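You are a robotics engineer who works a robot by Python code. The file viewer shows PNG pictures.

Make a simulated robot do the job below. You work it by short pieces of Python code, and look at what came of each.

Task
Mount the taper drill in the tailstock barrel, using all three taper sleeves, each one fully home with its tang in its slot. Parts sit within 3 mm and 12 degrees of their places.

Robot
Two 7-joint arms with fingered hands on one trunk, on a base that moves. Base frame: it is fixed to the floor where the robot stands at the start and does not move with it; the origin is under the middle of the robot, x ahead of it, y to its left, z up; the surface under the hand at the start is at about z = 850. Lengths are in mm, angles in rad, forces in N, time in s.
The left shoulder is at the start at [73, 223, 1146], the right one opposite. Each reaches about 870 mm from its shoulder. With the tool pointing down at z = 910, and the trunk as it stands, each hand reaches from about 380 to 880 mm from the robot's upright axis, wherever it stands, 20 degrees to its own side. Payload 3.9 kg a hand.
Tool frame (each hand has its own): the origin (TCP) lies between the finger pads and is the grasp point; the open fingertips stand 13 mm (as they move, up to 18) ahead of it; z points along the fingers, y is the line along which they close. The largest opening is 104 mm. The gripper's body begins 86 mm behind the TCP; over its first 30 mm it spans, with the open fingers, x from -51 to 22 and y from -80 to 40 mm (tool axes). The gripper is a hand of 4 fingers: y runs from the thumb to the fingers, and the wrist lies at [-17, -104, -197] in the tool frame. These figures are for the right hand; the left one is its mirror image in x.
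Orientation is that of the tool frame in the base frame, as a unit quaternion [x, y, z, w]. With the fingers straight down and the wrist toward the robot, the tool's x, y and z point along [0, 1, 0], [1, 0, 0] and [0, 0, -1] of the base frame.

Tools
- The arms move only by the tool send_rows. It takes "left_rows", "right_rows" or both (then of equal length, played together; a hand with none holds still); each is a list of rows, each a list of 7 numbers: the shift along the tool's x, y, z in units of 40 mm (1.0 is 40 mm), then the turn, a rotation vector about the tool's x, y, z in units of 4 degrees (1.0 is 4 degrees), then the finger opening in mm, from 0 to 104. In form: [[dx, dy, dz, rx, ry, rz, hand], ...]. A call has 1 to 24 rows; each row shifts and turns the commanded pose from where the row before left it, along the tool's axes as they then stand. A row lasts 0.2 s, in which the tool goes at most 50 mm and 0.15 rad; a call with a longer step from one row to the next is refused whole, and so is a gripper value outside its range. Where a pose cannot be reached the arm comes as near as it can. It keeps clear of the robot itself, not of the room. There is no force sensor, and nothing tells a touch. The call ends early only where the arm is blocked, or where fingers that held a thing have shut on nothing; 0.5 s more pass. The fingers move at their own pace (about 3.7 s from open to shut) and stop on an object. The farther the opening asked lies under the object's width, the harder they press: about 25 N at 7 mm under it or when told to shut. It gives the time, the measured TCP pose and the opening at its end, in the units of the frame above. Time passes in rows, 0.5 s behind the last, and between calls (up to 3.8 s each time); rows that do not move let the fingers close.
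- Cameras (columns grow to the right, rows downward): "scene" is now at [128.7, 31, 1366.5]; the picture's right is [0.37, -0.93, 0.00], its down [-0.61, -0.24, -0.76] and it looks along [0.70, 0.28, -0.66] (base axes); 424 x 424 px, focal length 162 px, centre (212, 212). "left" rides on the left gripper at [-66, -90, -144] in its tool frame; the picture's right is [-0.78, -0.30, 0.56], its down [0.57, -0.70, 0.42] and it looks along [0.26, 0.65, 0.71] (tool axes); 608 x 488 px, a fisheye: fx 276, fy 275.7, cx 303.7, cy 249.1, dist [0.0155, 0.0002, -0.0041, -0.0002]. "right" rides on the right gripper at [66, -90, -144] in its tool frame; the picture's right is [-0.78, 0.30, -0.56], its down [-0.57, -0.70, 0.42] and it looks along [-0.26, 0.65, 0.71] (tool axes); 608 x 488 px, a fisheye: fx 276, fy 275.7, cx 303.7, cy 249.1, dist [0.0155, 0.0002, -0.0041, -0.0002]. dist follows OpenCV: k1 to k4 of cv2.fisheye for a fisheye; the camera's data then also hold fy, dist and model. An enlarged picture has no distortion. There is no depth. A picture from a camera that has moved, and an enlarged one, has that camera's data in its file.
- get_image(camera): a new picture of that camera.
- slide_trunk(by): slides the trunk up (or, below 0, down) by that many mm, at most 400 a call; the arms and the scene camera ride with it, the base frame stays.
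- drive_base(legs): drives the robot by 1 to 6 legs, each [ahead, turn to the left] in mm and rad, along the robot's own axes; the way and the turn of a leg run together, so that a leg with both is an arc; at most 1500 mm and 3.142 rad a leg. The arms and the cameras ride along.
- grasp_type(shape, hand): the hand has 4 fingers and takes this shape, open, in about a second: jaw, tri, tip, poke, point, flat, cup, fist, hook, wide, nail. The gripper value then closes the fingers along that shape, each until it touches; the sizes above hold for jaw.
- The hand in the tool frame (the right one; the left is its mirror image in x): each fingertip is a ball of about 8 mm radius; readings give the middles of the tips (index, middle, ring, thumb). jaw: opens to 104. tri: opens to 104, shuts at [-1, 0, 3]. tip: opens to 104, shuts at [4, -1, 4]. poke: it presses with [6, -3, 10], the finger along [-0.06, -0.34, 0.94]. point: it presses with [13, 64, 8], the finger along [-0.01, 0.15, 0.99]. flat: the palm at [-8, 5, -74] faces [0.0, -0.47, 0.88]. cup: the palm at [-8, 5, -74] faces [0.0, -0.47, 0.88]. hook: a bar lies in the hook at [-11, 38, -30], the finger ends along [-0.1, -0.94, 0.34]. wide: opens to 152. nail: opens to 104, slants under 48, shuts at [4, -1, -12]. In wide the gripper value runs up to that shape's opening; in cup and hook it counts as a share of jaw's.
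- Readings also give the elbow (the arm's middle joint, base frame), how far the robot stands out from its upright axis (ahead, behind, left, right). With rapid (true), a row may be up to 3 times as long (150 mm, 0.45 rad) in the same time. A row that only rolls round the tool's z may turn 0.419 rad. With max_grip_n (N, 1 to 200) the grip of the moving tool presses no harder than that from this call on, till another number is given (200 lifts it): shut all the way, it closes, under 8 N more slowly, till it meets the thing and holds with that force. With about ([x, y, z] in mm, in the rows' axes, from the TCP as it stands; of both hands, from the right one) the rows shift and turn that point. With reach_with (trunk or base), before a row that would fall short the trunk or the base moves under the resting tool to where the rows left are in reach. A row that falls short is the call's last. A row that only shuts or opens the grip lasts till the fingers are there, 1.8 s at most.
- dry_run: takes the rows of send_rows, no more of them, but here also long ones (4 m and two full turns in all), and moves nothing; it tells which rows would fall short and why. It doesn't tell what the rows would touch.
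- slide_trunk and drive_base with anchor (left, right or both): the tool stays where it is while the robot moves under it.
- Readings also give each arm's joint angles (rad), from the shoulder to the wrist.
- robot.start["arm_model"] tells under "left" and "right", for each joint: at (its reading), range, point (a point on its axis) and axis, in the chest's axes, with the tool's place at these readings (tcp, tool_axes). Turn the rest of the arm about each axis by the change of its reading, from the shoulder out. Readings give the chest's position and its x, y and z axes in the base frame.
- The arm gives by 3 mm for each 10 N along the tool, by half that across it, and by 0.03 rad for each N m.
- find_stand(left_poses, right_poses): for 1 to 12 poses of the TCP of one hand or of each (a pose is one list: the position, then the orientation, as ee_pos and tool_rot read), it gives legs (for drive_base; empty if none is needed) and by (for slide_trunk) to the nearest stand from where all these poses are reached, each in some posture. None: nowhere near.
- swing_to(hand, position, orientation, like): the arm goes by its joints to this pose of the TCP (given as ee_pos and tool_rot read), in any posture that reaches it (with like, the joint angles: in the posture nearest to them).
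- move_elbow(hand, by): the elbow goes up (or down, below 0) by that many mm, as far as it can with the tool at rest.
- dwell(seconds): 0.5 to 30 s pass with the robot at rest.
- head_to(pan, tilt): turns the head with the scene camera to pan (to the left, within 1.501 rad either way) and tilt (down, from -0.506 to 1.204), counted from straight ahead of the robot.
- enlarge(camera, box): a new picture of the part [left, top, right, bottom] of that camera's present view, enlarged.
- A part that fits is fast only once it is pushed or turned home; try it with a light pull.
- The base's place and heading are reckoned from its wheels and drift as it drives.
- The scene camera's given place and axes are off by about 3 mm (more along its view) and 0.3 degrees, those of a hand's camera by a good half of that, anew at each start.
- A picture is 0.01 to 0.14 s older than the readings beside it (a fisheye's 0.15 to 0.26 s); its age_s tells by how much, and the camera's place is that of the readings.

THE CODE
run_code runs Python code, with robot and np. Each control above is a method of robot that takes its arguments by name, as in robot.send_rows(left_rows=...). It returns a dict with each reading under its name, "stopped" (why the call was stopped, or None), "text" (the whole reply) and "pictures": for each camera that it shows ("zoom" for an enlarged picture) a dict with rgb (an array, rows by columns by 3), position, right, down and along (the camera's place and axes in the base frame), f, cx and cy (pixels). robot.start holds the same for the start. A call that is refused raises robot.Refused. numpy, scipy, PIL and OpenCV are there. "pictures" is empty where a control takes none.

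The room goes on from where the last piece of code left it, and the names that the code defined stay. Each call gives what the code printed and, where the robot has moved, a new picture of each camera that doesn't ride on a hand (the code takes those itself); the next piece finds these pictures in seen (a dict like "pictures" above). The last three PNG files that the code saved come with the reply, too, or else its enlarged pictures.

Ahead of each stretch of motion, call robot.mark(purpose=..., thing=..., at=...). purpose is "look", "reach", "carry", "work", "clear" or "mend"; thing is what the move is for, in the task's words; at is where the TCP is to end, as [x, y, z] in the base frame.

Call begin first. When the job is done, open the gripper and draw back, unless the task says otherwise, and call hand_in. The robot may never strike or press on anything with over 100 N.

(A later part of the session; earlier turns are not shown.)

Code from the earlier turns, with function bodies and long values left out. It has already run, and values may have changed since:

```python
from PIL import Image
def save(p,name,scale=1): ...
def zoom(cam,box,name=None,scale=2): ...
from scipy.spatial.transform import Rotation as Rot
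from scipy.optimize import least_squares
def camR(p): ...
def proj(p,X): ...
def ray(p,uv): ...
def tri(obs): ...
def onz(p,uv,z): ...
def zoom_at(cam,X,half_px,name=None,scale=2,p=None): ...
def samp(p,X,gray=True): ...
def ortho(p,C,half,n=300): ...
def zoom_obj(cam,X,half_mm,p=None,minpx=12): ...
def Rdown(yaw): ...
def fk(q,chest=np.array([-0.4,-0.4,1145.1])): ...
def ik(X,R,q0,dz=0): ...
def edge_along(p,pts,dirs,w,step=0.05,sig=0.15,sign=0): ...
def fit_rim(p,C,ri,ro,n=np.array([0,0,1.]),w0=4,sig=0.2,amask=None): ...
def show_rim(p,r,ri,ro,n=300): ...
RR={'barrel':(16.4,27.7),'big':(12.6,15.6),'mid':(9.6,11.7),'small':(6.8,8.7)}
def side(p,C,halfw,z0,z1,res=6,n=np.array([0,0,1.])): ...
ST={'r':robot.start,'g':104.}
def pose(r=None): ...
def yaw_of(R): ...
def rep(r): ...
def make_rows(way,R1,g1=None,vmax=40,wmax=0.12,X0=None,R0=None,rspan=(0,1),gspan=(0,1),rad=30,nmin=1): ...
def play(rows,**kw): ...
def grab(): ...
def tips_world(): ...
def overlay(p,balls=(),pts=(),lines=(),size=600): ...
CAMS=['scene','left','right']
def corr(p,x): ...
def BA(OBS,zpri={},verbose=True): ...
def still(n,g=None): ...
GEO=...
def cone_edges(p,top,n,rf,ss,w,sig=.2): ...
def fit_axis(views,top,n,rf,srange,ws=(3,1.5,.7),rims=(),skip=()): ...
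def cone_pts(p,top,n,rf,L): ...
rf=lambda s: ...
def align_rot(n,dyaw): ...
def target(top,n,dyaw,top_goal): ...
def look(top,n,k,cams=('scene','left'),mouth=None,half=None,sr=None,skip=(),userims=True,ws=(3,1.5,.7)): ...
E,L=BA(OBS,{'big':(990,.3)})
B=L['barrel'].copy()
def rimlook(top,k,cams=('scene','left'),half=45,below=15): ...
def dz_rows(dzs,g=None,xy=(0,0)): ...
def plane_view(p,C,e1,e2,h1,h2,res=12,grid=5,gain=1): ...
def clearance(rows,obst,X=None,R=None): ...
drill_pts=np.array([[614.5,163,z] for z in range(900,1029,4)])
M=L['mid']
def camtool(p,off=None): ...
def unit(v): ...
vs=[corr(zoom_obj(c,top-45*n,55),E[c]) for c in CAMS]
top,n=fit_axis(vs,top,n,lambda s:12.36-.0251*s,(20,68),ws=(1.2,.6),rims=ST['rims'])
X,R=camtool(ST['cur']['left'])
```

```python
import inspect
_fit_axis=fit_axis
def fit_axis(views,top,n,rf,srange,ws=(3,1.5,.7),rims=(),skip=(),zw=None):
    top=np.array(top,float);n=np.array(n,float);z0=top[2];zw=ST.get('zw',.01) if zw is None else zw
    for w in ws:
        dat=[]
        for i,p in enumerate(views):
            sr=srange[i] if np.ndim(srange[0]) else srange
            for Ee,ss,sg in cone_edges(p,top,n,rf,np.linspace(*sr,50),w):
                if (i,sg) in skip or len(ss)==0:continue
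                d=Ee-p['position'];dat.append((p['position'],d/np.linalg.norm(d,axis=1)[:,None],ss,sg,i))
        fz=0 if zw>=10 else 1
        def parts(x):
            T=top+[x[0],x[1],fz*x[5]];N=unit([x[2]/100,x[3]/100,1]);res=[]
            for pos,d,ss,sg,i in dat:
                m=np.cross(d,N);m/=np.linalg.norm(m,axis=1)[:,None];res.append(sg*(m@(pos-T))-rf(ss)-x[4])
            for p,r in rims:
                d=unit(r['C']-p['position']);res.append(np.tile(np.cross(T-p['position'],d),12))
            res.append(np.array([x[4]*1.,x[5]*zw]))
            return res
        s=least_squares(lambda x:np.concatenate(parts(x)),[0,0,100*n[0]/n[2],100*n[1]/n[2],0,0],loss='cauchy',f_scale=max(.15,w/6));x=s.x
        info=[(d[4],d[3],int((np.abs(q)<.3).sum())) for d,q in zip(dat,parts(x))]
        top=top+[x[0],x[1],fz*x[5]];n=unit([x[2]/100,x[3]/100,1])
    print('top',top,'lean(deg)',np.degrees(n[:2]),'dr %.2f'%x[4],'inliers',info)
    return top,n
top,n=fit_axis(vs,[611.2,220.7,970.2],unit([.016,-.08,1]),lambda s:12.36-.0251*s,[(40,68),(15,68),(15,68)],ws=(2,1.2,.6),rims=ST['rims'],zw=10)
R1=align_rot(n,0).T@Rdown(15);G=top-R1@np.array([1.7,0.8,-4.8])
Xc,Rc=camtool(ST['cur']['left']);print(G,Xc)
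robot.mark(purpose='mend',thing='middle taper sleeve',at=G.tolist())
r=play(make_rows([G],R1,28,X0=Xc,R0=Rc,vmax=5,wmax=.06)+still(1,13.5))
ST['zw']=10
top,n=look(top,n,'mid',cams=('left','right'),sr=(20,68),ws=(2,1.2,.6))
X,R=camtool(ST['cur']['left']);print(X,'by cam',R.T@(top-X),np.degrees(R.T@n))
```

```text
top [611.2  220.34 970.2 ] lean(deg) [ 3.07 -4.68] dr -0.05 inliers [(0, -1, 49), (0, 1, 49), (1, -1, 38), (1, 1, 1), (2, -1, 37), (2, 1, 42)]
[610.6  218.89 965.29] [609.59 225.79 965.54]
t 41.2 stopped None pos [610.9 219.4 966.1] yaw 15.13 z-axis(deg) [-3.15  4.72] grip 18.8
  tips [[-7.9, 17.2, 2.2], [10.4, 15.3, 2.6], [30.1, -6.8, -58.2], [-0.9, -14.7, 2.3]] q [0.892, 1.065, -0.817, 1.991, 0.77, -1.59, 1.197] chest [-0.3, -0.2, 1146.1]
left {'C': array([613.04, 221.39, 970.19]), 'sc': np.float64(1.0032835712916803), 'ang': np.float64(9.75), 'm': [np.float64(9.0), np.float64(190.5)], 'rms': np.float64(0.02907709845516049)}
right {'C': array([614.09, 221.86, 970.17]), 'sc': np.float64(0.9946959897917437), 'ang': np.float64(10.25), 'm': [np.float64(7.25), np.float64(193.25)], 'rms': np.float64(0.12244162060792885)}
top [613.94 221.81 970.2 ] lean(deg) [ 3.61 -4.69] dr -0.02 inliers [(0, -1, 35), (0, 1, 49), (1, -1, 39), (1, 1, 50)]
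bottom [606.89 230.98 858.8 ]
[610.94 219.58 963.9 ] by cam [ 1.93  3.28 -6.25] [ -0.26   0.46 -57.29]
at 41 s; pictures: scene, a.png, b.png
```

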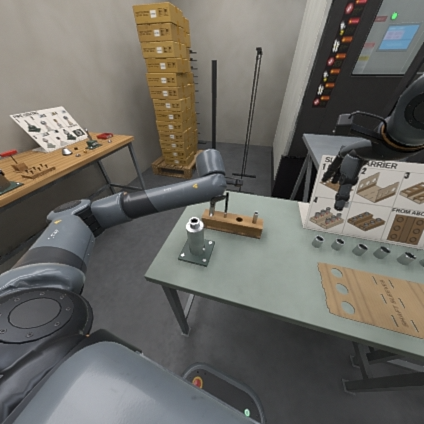

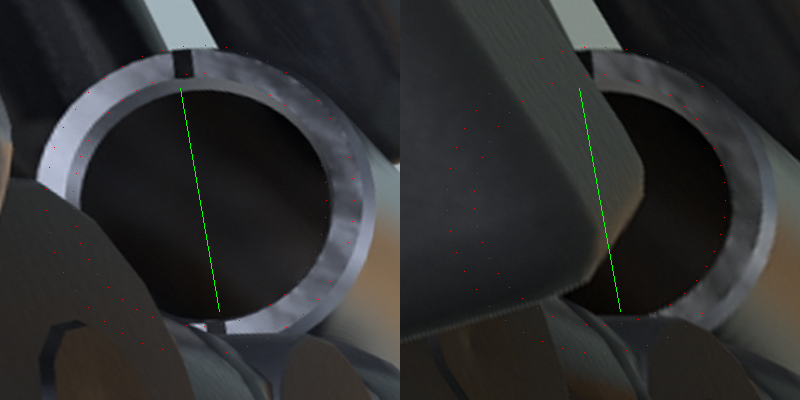

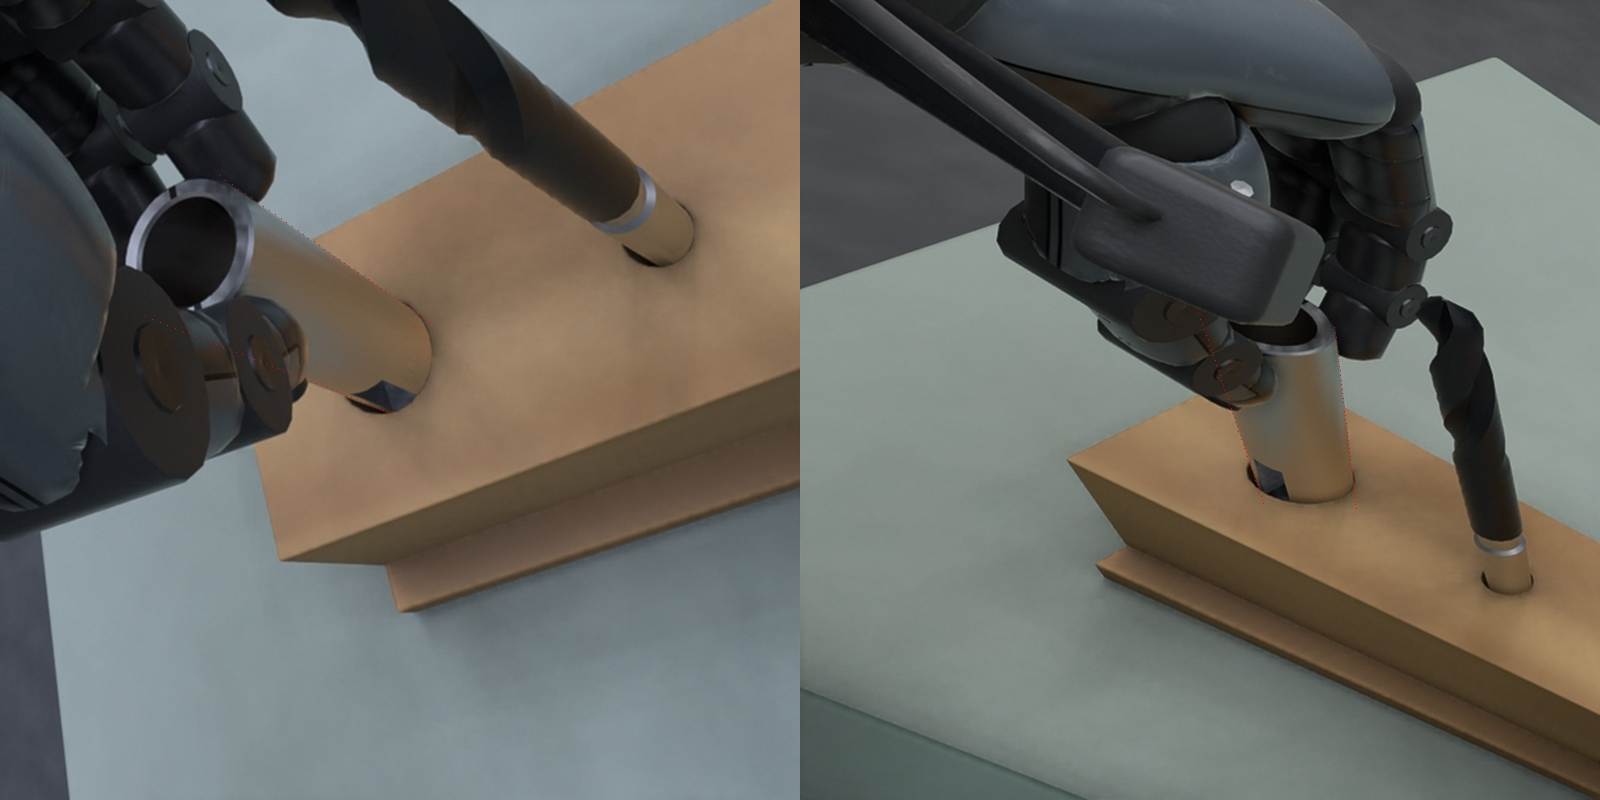

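```python
def best_pose(p=None):
    p=p or robot.get_image(camera='left')['pictures']['left'];Xc,Rc=camtool(p);X,R=pose()
    return (X+Xc)/2,Rot.from_rotvec(.5*Rot.from_matrix(Rc@R.T).as_rotvec()).as_matrix()@R
def target(top,n,dyaw,top_goal):
    X,R=best_pose();A=align_rot(n,dyaw);return np.array(top_goal)+A@(X-top),A@R
top=np.array([613.3,221.4,970.8])
X0,R0=best_pose();inhand=(R0.T@(top-X0),R0.T@n);print(inhand)
S1=np.array([B[0],B[1],1010.5]);A1=97.7
X1,R1=target(top,n,A1-9.6-180,S1+[0,0,112+12])
robot.mark(purpose='carry',thing='middle taper sleeve',at=[float(X1[0]),float(X1[1]),1023.])
rows=make_rows([X0+n*85,[560,220,1137],X1],R1,X0=X0,R0=R0,rad=[38,45],vmax=30,wmax=.145,rspan=(.16,1));print(len(rows),clearance(rows,drill_pts),ST['path'])
d=robot.dry_run(left_rows=rows);print(d['text'])
assert 'every row is in reach' in d['text']
r=play(rows)
X,R=best_pose();top,n=look(X+R@inhand[0],R@inhand[1],'mid',mouth=(S1,'big'))
```

```text
(array([ 1.76,  2.61, -5.75]), array([-0.  ,  0.01, -1.  ]))
17 (np.float64(24.3), 2, 1) [[ 611.14  219.21  968.45]
 [ 611.79  218.36  978.81]
 [ 612.89  216.93  996.08]
 [ 614.08  215.25 1016.81]
 [ 612.73  214.18 1037.53]
 [ 607.56  214.05 1057.68]
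 [ 598.75  214.88 1076.5 ]
 [ 587.63  216.33 1094.05]
 [ 575.45  217.81 1110.85]
 [ 559.56  219.14 1124.13]
 [ 540.37  220.2  1131.93]
 [ 519.71  220.91 1133.95]
 [ 498.93  221.39 1132.53]
 [ 478.16  221.87 1131.02]
 [ 460.85  222.26 1129.75]
 [ 450.47  222.5  1128.99]
 [ 447.01  222.58 1128.74]]
every row is in reach
left fingertips at the last pose, as now bent (base frame): [[443.0, 205.0, 1126.0], [461.0, 211.0, 1126.0], [475.0, 238.0, 1187.0], [444.0, 238.0, 1127.0]]
t 45.0 stopped None pos [ 446.4  223.8 1129.2] yaw -77.25 z-axis(deg) [-0.16 -0.59] grip 18.4
  tips [[-8.5, 15.5, 3.2], [10.4, 15.3, 2.6], [29.9, -3.3, -64.7], [-0.3, -15.8, 1.5]] q [0.648, 1.323, 0.052, 2.098, 2.089, -1.621, -0.363] chest [0.2, 0.1, 1144.6]
scene {'C': array([ 448.04,  221.31, 1134.4 ]), 'sc': np.float64(0.9860970711227991), 'ang': np.float64(96.25), 'm': [np.float64(96.25), np.float64(276.25)], 'rms': np.float64(0.0427779179857648)}
left {'C': array([ 446.8 ,  222.98, 1134.41]), 'sc': np.float64(1.002861520561219), 'ang': np.float64(99.875), 'm': [np.float64(103.25), np.float64(276.5)], 'rms': np.float64(0.03048486329424005)}
top [ 448.26  221.48 1134.4 ] lean(deg) [0.16 0.14] dr -0.04 inliers [(0, -1, 50), (0, 1, 46), (1, -1, 29), (1, 1, 49)]
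bottom [ 447.94  221.21 1022.4 ]
at 45 s; pictures: scene, a.png, b.png
```

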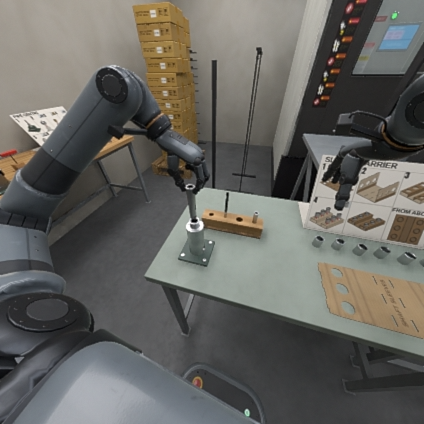

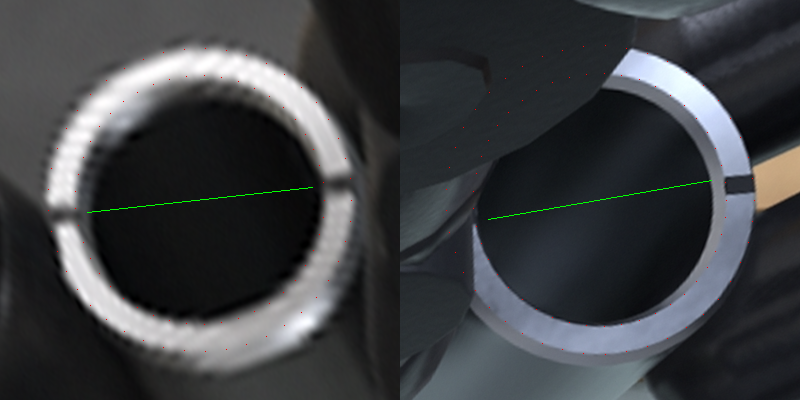

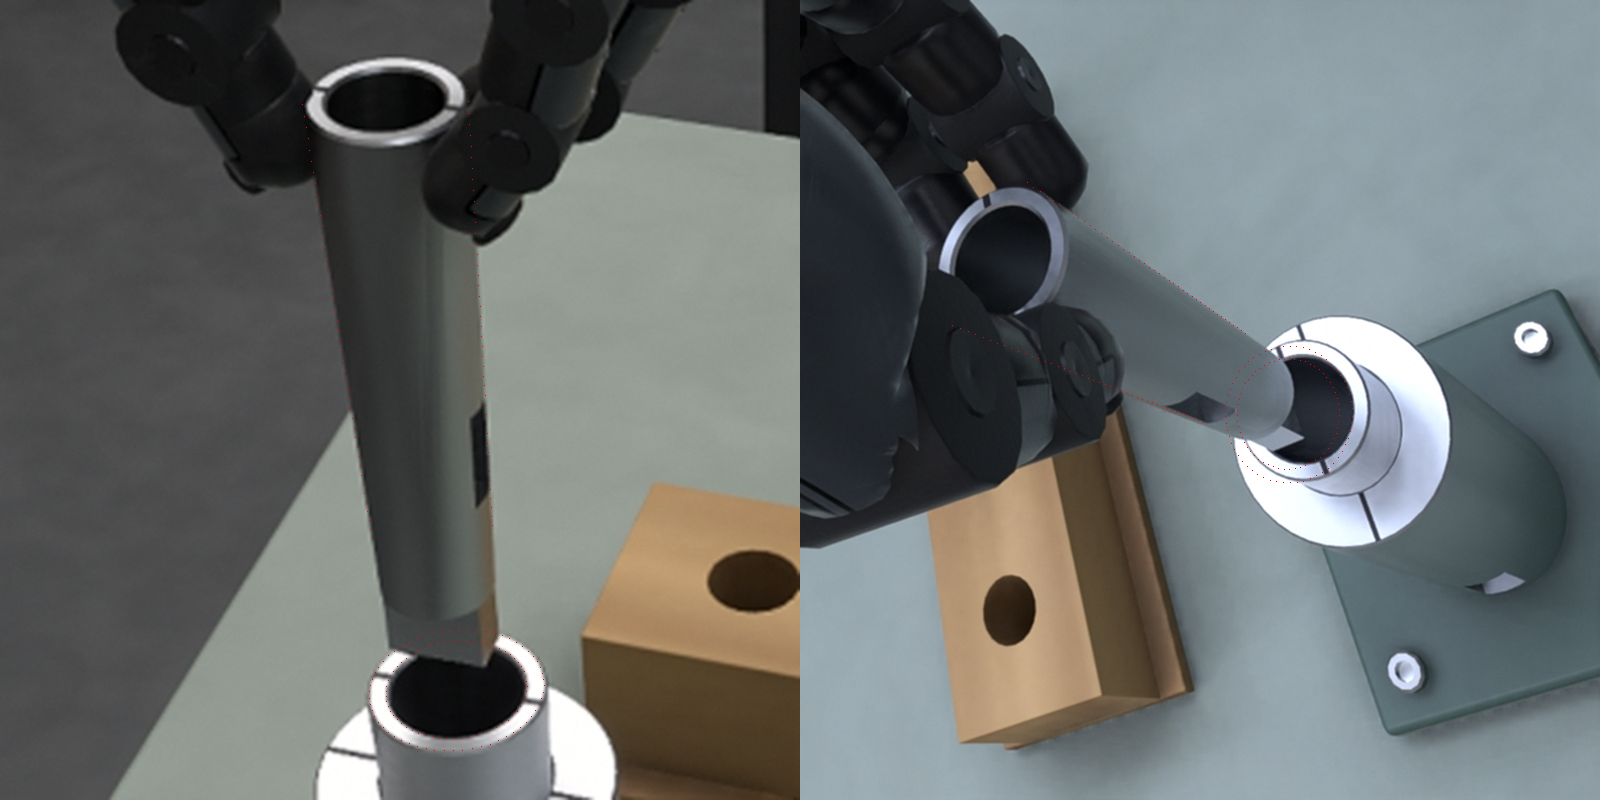

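```python
def fit_circle(p,C,r0,angs,ws=(4,1.5,.6),sign=-1,sig=.2):
    C=np.array(C,float);r=r0;D=np.c_[np.cos(angs),np.sin(angs),0*angs]
    for w in ws:
        Ee,g=edge_along(p,C+r*D,D,w,sig=sig,sign=sign)
        s=least_squares(lambda x:np.r_[np.linalg.norm(Ee[:,:2]-x[:2],axis=1)-x[2],.3*(x[2]-r0)],[C[0],C[1],r],loss='cauchy',f_scale=max(.08,w/8));C[:2]=s.x[:2];r=s.x[2]
    return C,r,int((np.abs(s.fun)<.15).sum())
RB=27.7*.991
def register(cur,cams=('scene','left'),gap=40):
    sh={}
    for c in cams:
        z=corr(zoom_obj(c,B,40,cur[c]),E[c]);az=np.arctan2(*(B-z['position'])[1::-1])
        C,r,k=fit_circle(z,B,RB,az+np.radians(np.linspace(gap,360-gap,140)))
        d=unit(C-z['position']);e=B-C;sh[c]=e-d*(e@d);print(c,'barrel seen at',C,'r %.2f'%r,k,'shift',sh[c])
    return sh
def shifted(p,s):q=dict(p);q['position']=p['position']+s;return q
def relook(top,n,k,mouth,mk,rf=None,sr=None,Lk=None):
    cur=ST['cur'];sh=register(cur);cams=('scene','left')
    for c in cams:
        z=shifted(corr(zoom_obj(c,mouth,RR[mk][1]*1.4+6,cur[c]),E[c]),sh[c]);az=np.degrees(np.arctan2(*(B-z['position'])[1::-1]))
        print(' mouth',c,fit_rim(z,mouth,*RR[mk],w0=2,amask=lambda a:np.abs((a-az+180)%360-180)>60))
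    vs=[shifted(v,sh[c]) for v,c in zip(ST['vs'],cams)];rims=[(shifted(p,sh[c]),dict(C=r['C']+sh[c])) for (p,r),c in zip(ST['rims'],cams)]
    g=GEO[k];rf=lambda s:g['r']-g['k']*s
    top,n=fit_axis(vs,top,n,rf,g['s'],rims=rims,zw=.5,ws=(2.5,1.2,.6));print('bottom',top-g['L']*n)
    a=np.radians(np.arange(0,360,6));ex=np.concatenate([mouth+r*np.c_[np.cos(a),np.sin(a),0*a] for r in RR[mk]])
    Image.fromarray(np.hstack([overlay(v,pts=list(cone_pts(v,top,n,rf,g['s'][1]))+list(ex),size=800) for v in vs])).save('c.png')
    return top,n
top,n=relook(top,n,'mid',S1,'big')
print(best_pose(ST['cur']['left'])[0],camtool(ST['cur']['left'])[0])
```

```text
scene barrel seen at [449.44 220.34 987.87] r 27.39 120 shift [-0.11  0.15 -0.02]
left barrel seen at [445.48 220.27 987.87] r 27.36 139 shift [3.57 0.47 0.93]
 mouth scene {'C': array([ 449.18,  220.46, 1010.5 ]), 'sc': np.float64(0.9956211965484886), 'ang': np.float64(97.625), 'm': [np.float64(97.25), np.float64(278.0)], 'rms': np.float64(0.026684503834688122)}
 mouth left {'C': array([ 449.47,  220.6 , 1010.5 ]), 'sc': np.float64(1.0017837145734416), 'ang': np.float64(97.125), 'm': [np.float64(97.0), np.float64(277.25)], 'rms': np.float64(0.016946791339834455)}
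top [ 450.89  223.19 1132.29] lean(deg) [0.57 0.33] dr 0.01 inliers [(0, -1, 50), (0, 1, 48), (1, -1, 23), (1, 1, 42)]
bottom [ 449.77  222.54 1020.3 ]
[ 445.75  224.04 1128.65] [ 445.11  224.28 1128.09]
at 45 s; pictures: c.png
```

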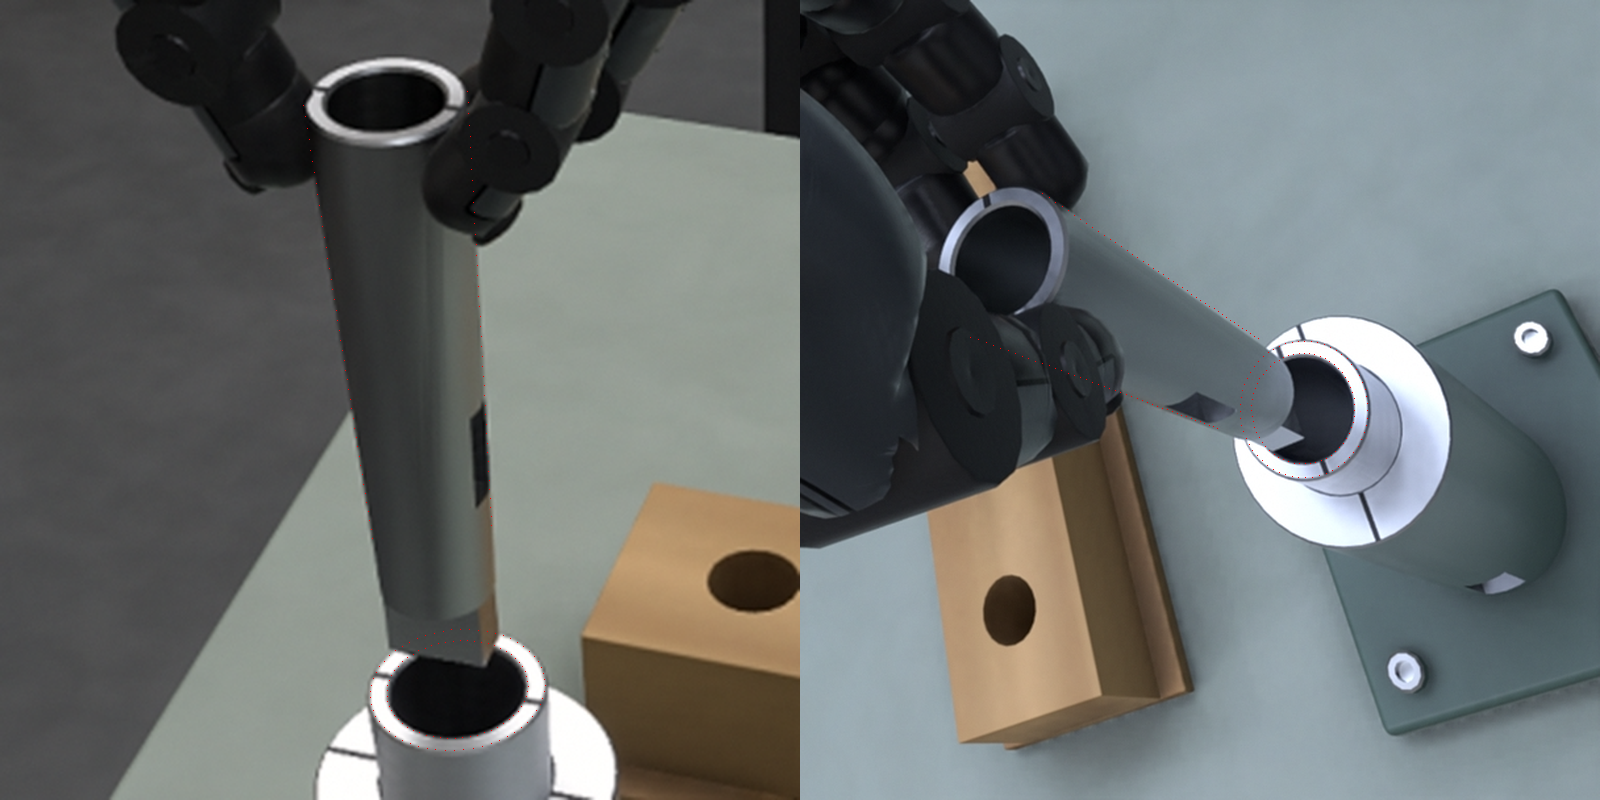

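```python
top=np.array([450.2,222.8,1133.0]);n=unit([.004,.003,1])
X0,R0=best_pose(ST['cur']['left'])
Xa,R1=target(top,n,97.4-96.4,[B[0],B[1],1128]);Xb=Xa+[0,0,1033-1128]
robot.mark(purpose='carry',thing='middle taper sleeve',at=(Xb+[0,0,-4.5]).tolist())
rows=make_rows([Xa],R1,X0=X0,R0=R0,vmax=4)+make_rows([Xb],R1,X0=Xa,R0=R1,vmax=13);print(len(rows),X0,Xa,Xb)
r=play(rows)
rimlook([B[0],B[1],1033],'mid',below=10)
```

```text
13 [ 445.75  224.04 1128.65] [ 444.87  221.66 1123.63] [ 444.87  221.66 1028.63]
t 47.9 stopped None pos [ 444.9  221.  1029.7] yaw -75.75 z-axis(deg) [-0.06 -0.47] grip 17.7
  tips [[-6.7, 16.2, 3.8], [10.4, 15.3, 2.6], [29.9, -3.3, -64.7], [-0.3, -15.8, 1.5]] q [0.342, 1.295, 0.061, 2.239, 1.918, -1.449, -0.45] chest [1.6, -0.1, 1145.8]
scene C [ 448.62  220.91 1033.  ] sc 1.014 ang 96.5 | on barrel axis [ 448.96  221.11 1032.65]
left C [ 449.55  219.53 1033.  ] sc 1.023 ang 100.8 | on barrel axis [ 448.94  220.03 1033.94]
tri (array([ 448.28,  220.37, 1034.07]), array([0.51, 0.51]))
at 48 s; pictures: scene, a.png, b.png
```

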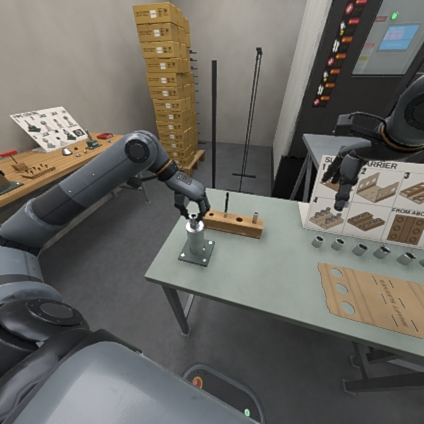

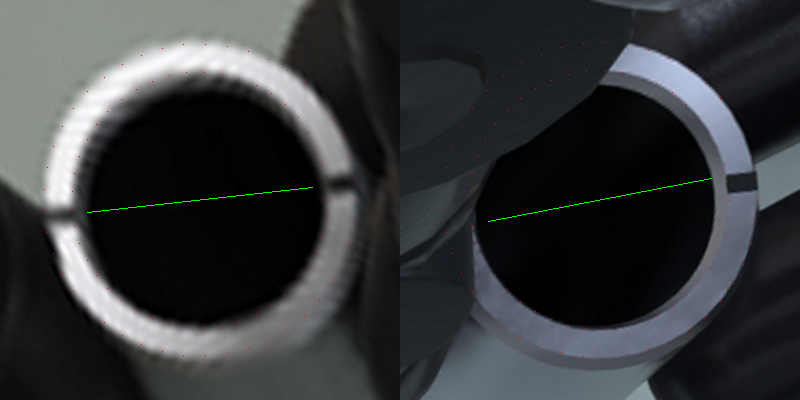

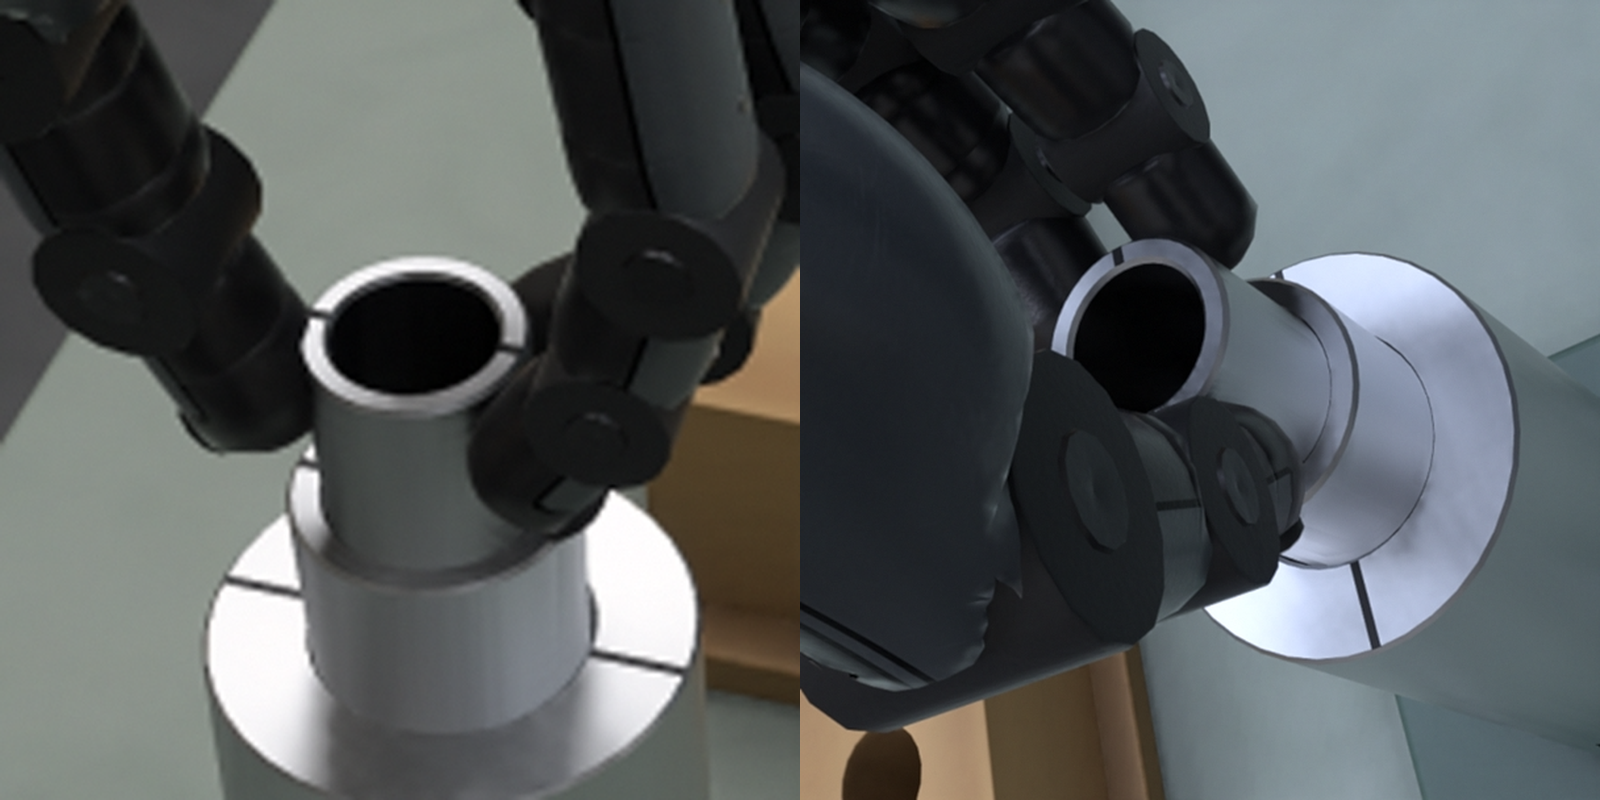

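```python
robot.mark(purpose='work',thing='middle taper sleeve',at=[445.3,221,1023])
r=play(dz_rows([-3,-3,-3,-2],xy=(.4,-.4))+still(1))
rimlook([B[0],B[1],1028.5],'mid',below=10)
def stackview(z0=980,z1=1060,res=10,cam='scene'):
    p=corr(zoom_obj(cam,[B[0],B[1],(z0+z1)/2],max(32,(z1-z0)*.55)),E[cam]);return side(p,B,32,z0,z1,res)
sv0=stackview(960,1050)
```

```text
t 49.2 stopped None pos [ 447.6  220.7 1021.7] yaw -75.64 z-axis(deg) [ 0.07 -0.57] grip 18.6
  tips [[-8.8, 16.6, 3.0], [10.4, 15.3, 2.6], [29.9, -3.3, -64.7], [-0.3, -15.8, 1.5]] q [0.33, 1.286, 0.049, 2.239, 1.899, -1.435, -0.461] chest [-1.4, 0.1, 1146.2]
scene C [ 448.54  219.72 1028.5 ] sc 1.006 ang 95.5 | on barrel axis [ 449.46  220.25 1027.54]
left C [ 449.72  218.73 1028.5 ] sc 1.017 ang 97.9 | on barrel axis [ 448.62  219.64 1030.16]
tri (array([ 448.61,  219.41, 1029.2 ]), array([0.55, 0.55]))
at 49 s; pictures: scene, a.png, b.png
```

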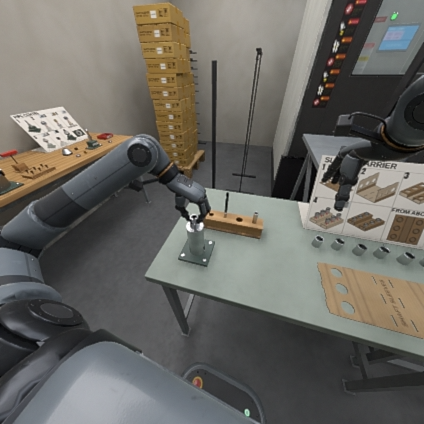

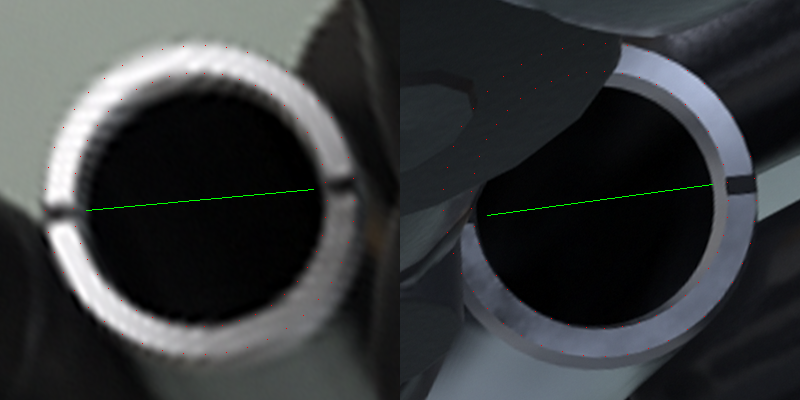

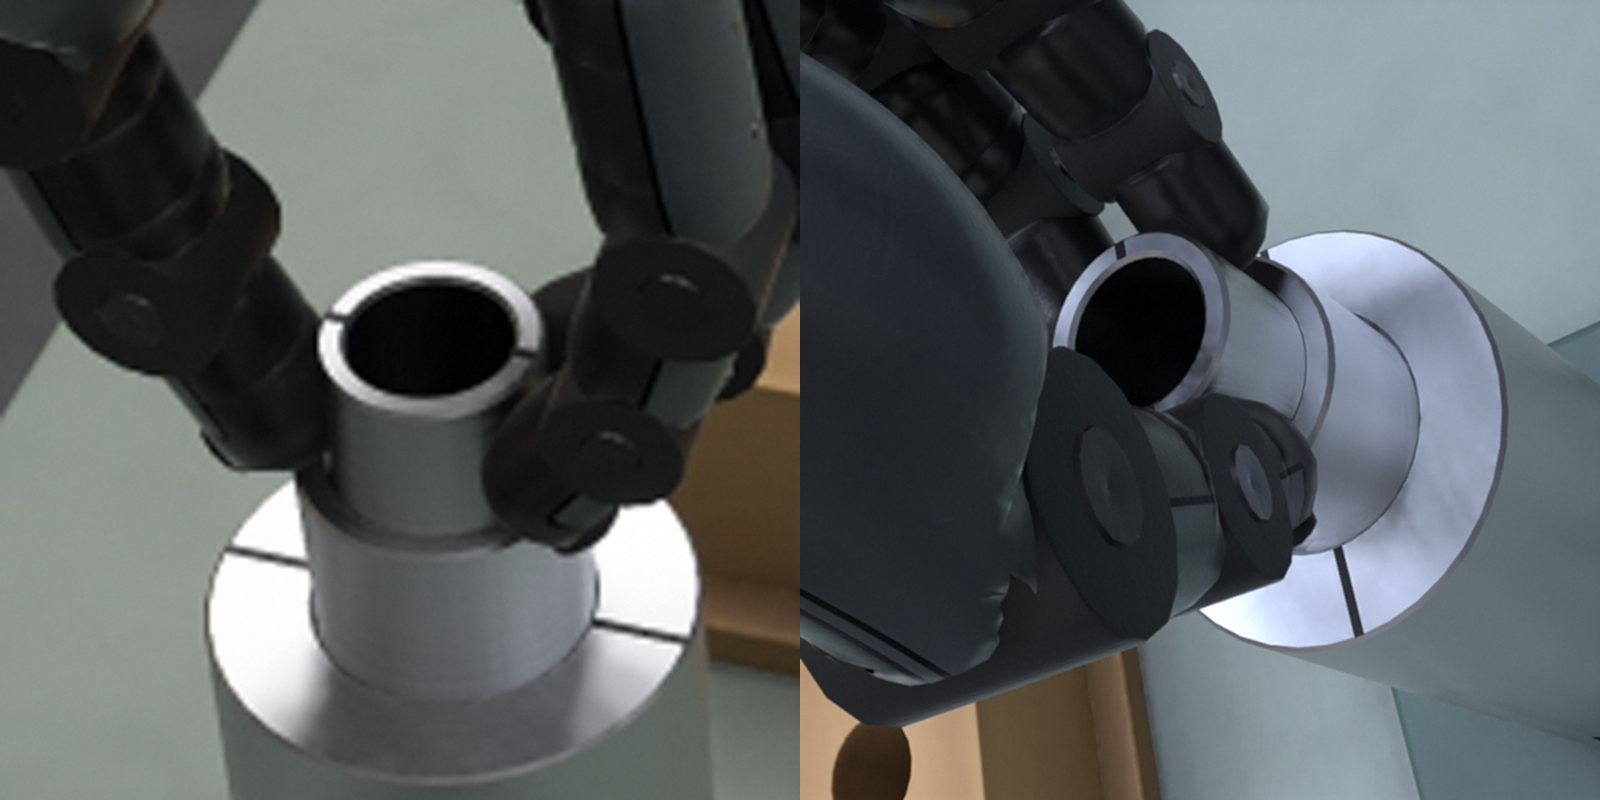

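```python
robot.mark(purpose='work',thing='middle taper sleeve',at=[446,221,1025])
r=play(dz_rows([3,2,1.5]))
rimlook([B[0],B[1],1029.5],'mid',below=10)
sv1=stackview(960,1050)
Image.fromarray(np.hstack([sv0,sv1])).save('c.png')
```

```text
t 50.3 stopped None pos [ 447.7  221.  1025. ] yaw -75.75 z-axis(deg) [-0.06 -0.47] grip 17.5
  tips [[-8.1, 16.4, 4.6], [11.0, 15.7, 2.6], [29.9, -3.3, -64.7], [-0.3, -15.8, 1.5]] q [0.34, 1.288, 0.049, 2.236, 1.906, -1.443, -0.456] chest [0.9, 1.3, 1146.0]
scene C [ 449.93  220.39 1029.5 ] sc 1.005 ang 94.4 | on barrel axis [ 449.52  220.15 1029.94]
left C [ 451.07  219.04 1029.5 ] sc 1.016 ang 97.0 | on barrel axis [ 449.32  220.49 1032.18]
tri (array([ 449.74,  219.9 , 1030.52]), array([0.58, 0.58]))
at 50 s; pictures: scene, a.png, b.png, c.png
```

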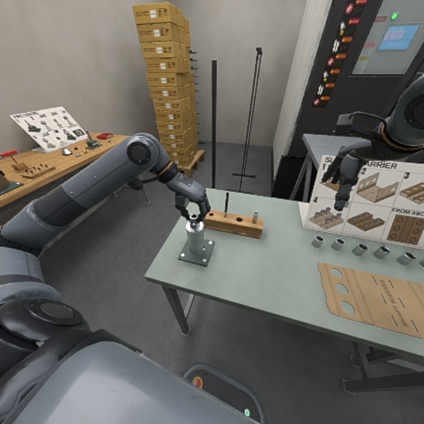

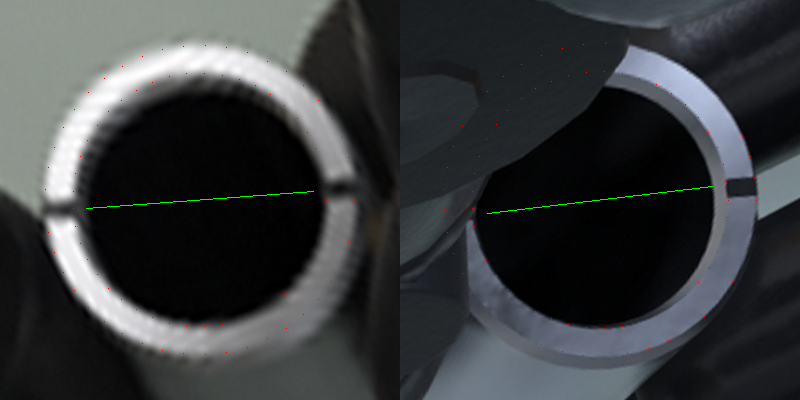

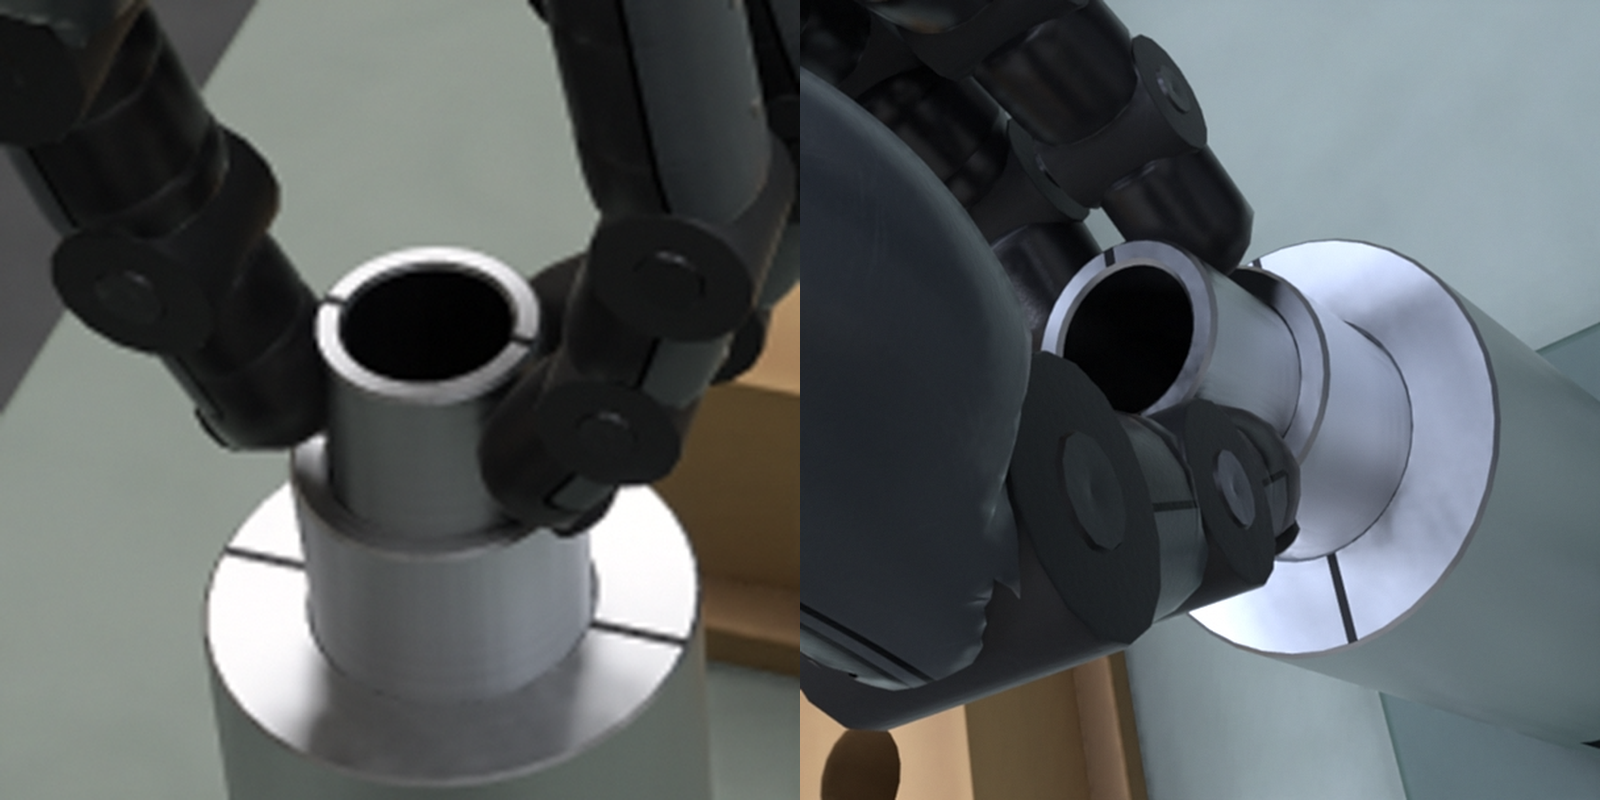

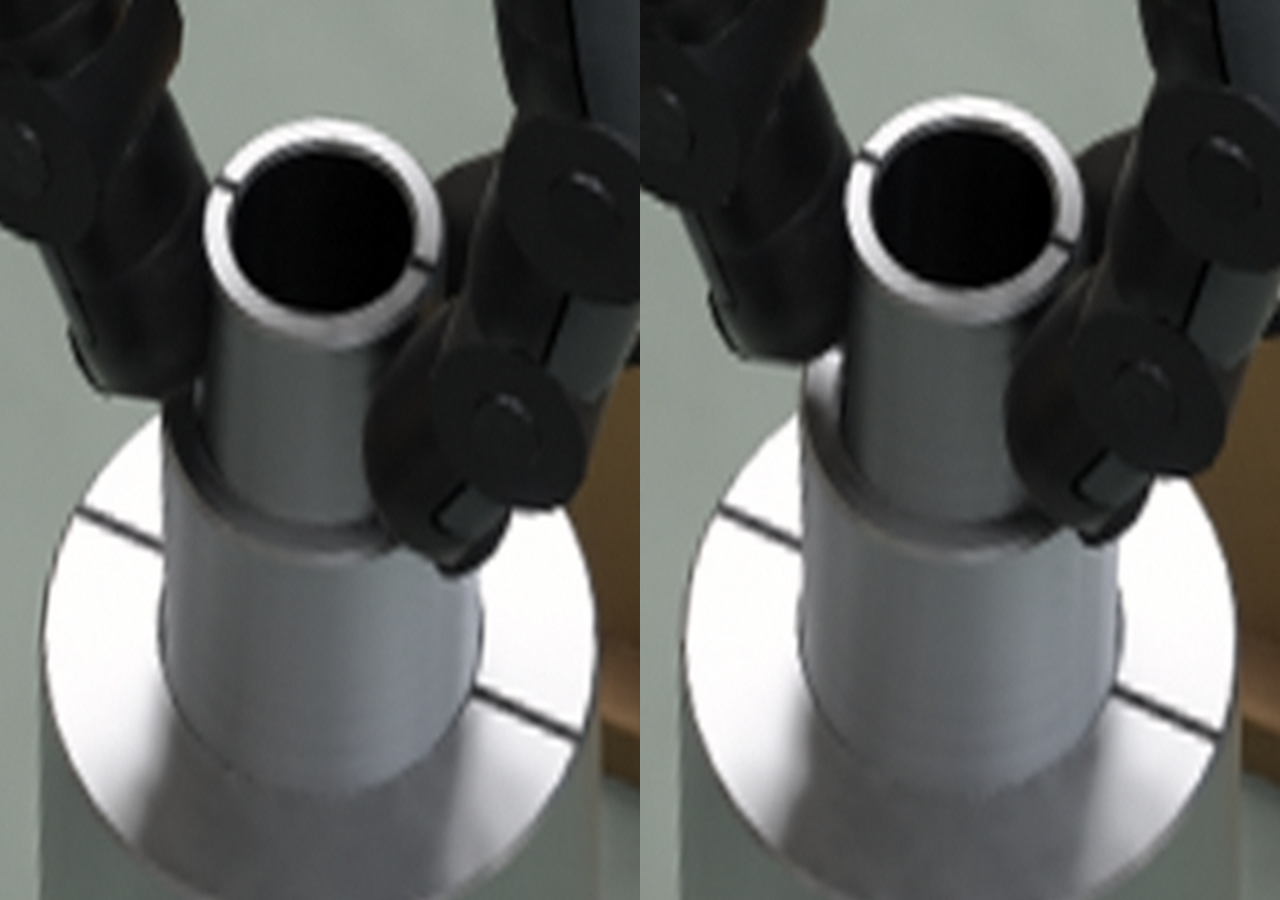

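```python
robot.mark(purpose='work',thing='middle taper sleeve',at=[446.5,221,1022])
rows=dz_rows([-3,-2.5]);rows[0][5]=-1.5/4
r=play(rows+still(1,36))
rimlook([B[0],B[1],1028.3],'mid',below=10);Image.open('b.png').save('mid_home.png')
X0,R0=best_pose();R1=Rdown(-38);Sm=L['small'];G=Sm-R1@np.array([1.7,2.6,-3.7])
rows=make_rows([X0+[0,0,42],[G[0],G[1],1052],G],R1,36,X0=X0,R0=R0,rad=[22,55],rspan=(.09,.7),wmax=.145,vmax=32);print(len(rows),clearance(rows,drill_pts),G,ST['path'])
d=robot.dry_run(left_rows=rows);print(d['text'])
```

```text
t 51.9 stopped None pos [ 446.6  220.8 1019.7] yaw -74.48 z-axis(deg) [-0.05 -0.47] grip 38.1
  tips [[-8.9, 26.1, 3.1], [10.7, 26.6, 4.1], [30.4, -7.2, -55.1], [0.0, -26.8, 1.7]] q [0.312, 1.292, 0.058, 2.251, 1.888, -1.424, -0.44] chest [0.6, 1.2, 1146.0]
scene C [ 449.36  220.75 1028.3 ] sc 0.999 ang 95.6 | on barrel axis [ 449.22  220.66 1028.45]
left C [ 450.46  220.   1028.3 ] sc 1.010 ang 96.2 | on barrel axis [ 449.52  220.74 1029.67]
tri (array([ 449.52,  220.53, 1028.82]), array([0.49, 0.49]))
15 (np.float64(34.2), 11, 1) [625.65  48.76 946.23] [[ 446.29  221.35 1024.8 ]
 [ 446.3   221.35 1040.15]
 [ 455.5   212.49 1059.93]
 [ 477.55  191.27 1060.  ]
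 [ 499.65  170.   1058.8 ]
 [ 521.76  148.73 1057.61]
 [ 543.86  127.46 1056.42]
 [ 565.96  106.19 1055.22]
 [ 588.07   84.92 1053.95]
 [ 609.19   64.59 1045.9 ]
 [ 622.83   51.47 1022.56]
 [ 625.65   48.76  992.28]
 [ 625.65   48.76  966.7 ]
 [ 625.65   48.76  951.35]
 [ 625.65   48.76  946.23]]
every row is in reach
left fingertips at the last pose, as now bent (base frame): [[641.0, 25.0, 941.0], [654.0, 40.0, 941.0], [639.0, 76.0, 1000.0], [605.0, 65.0, 943.0]]
at 52 s; pictures: scene, a.png, b.png, mid_home.png
```

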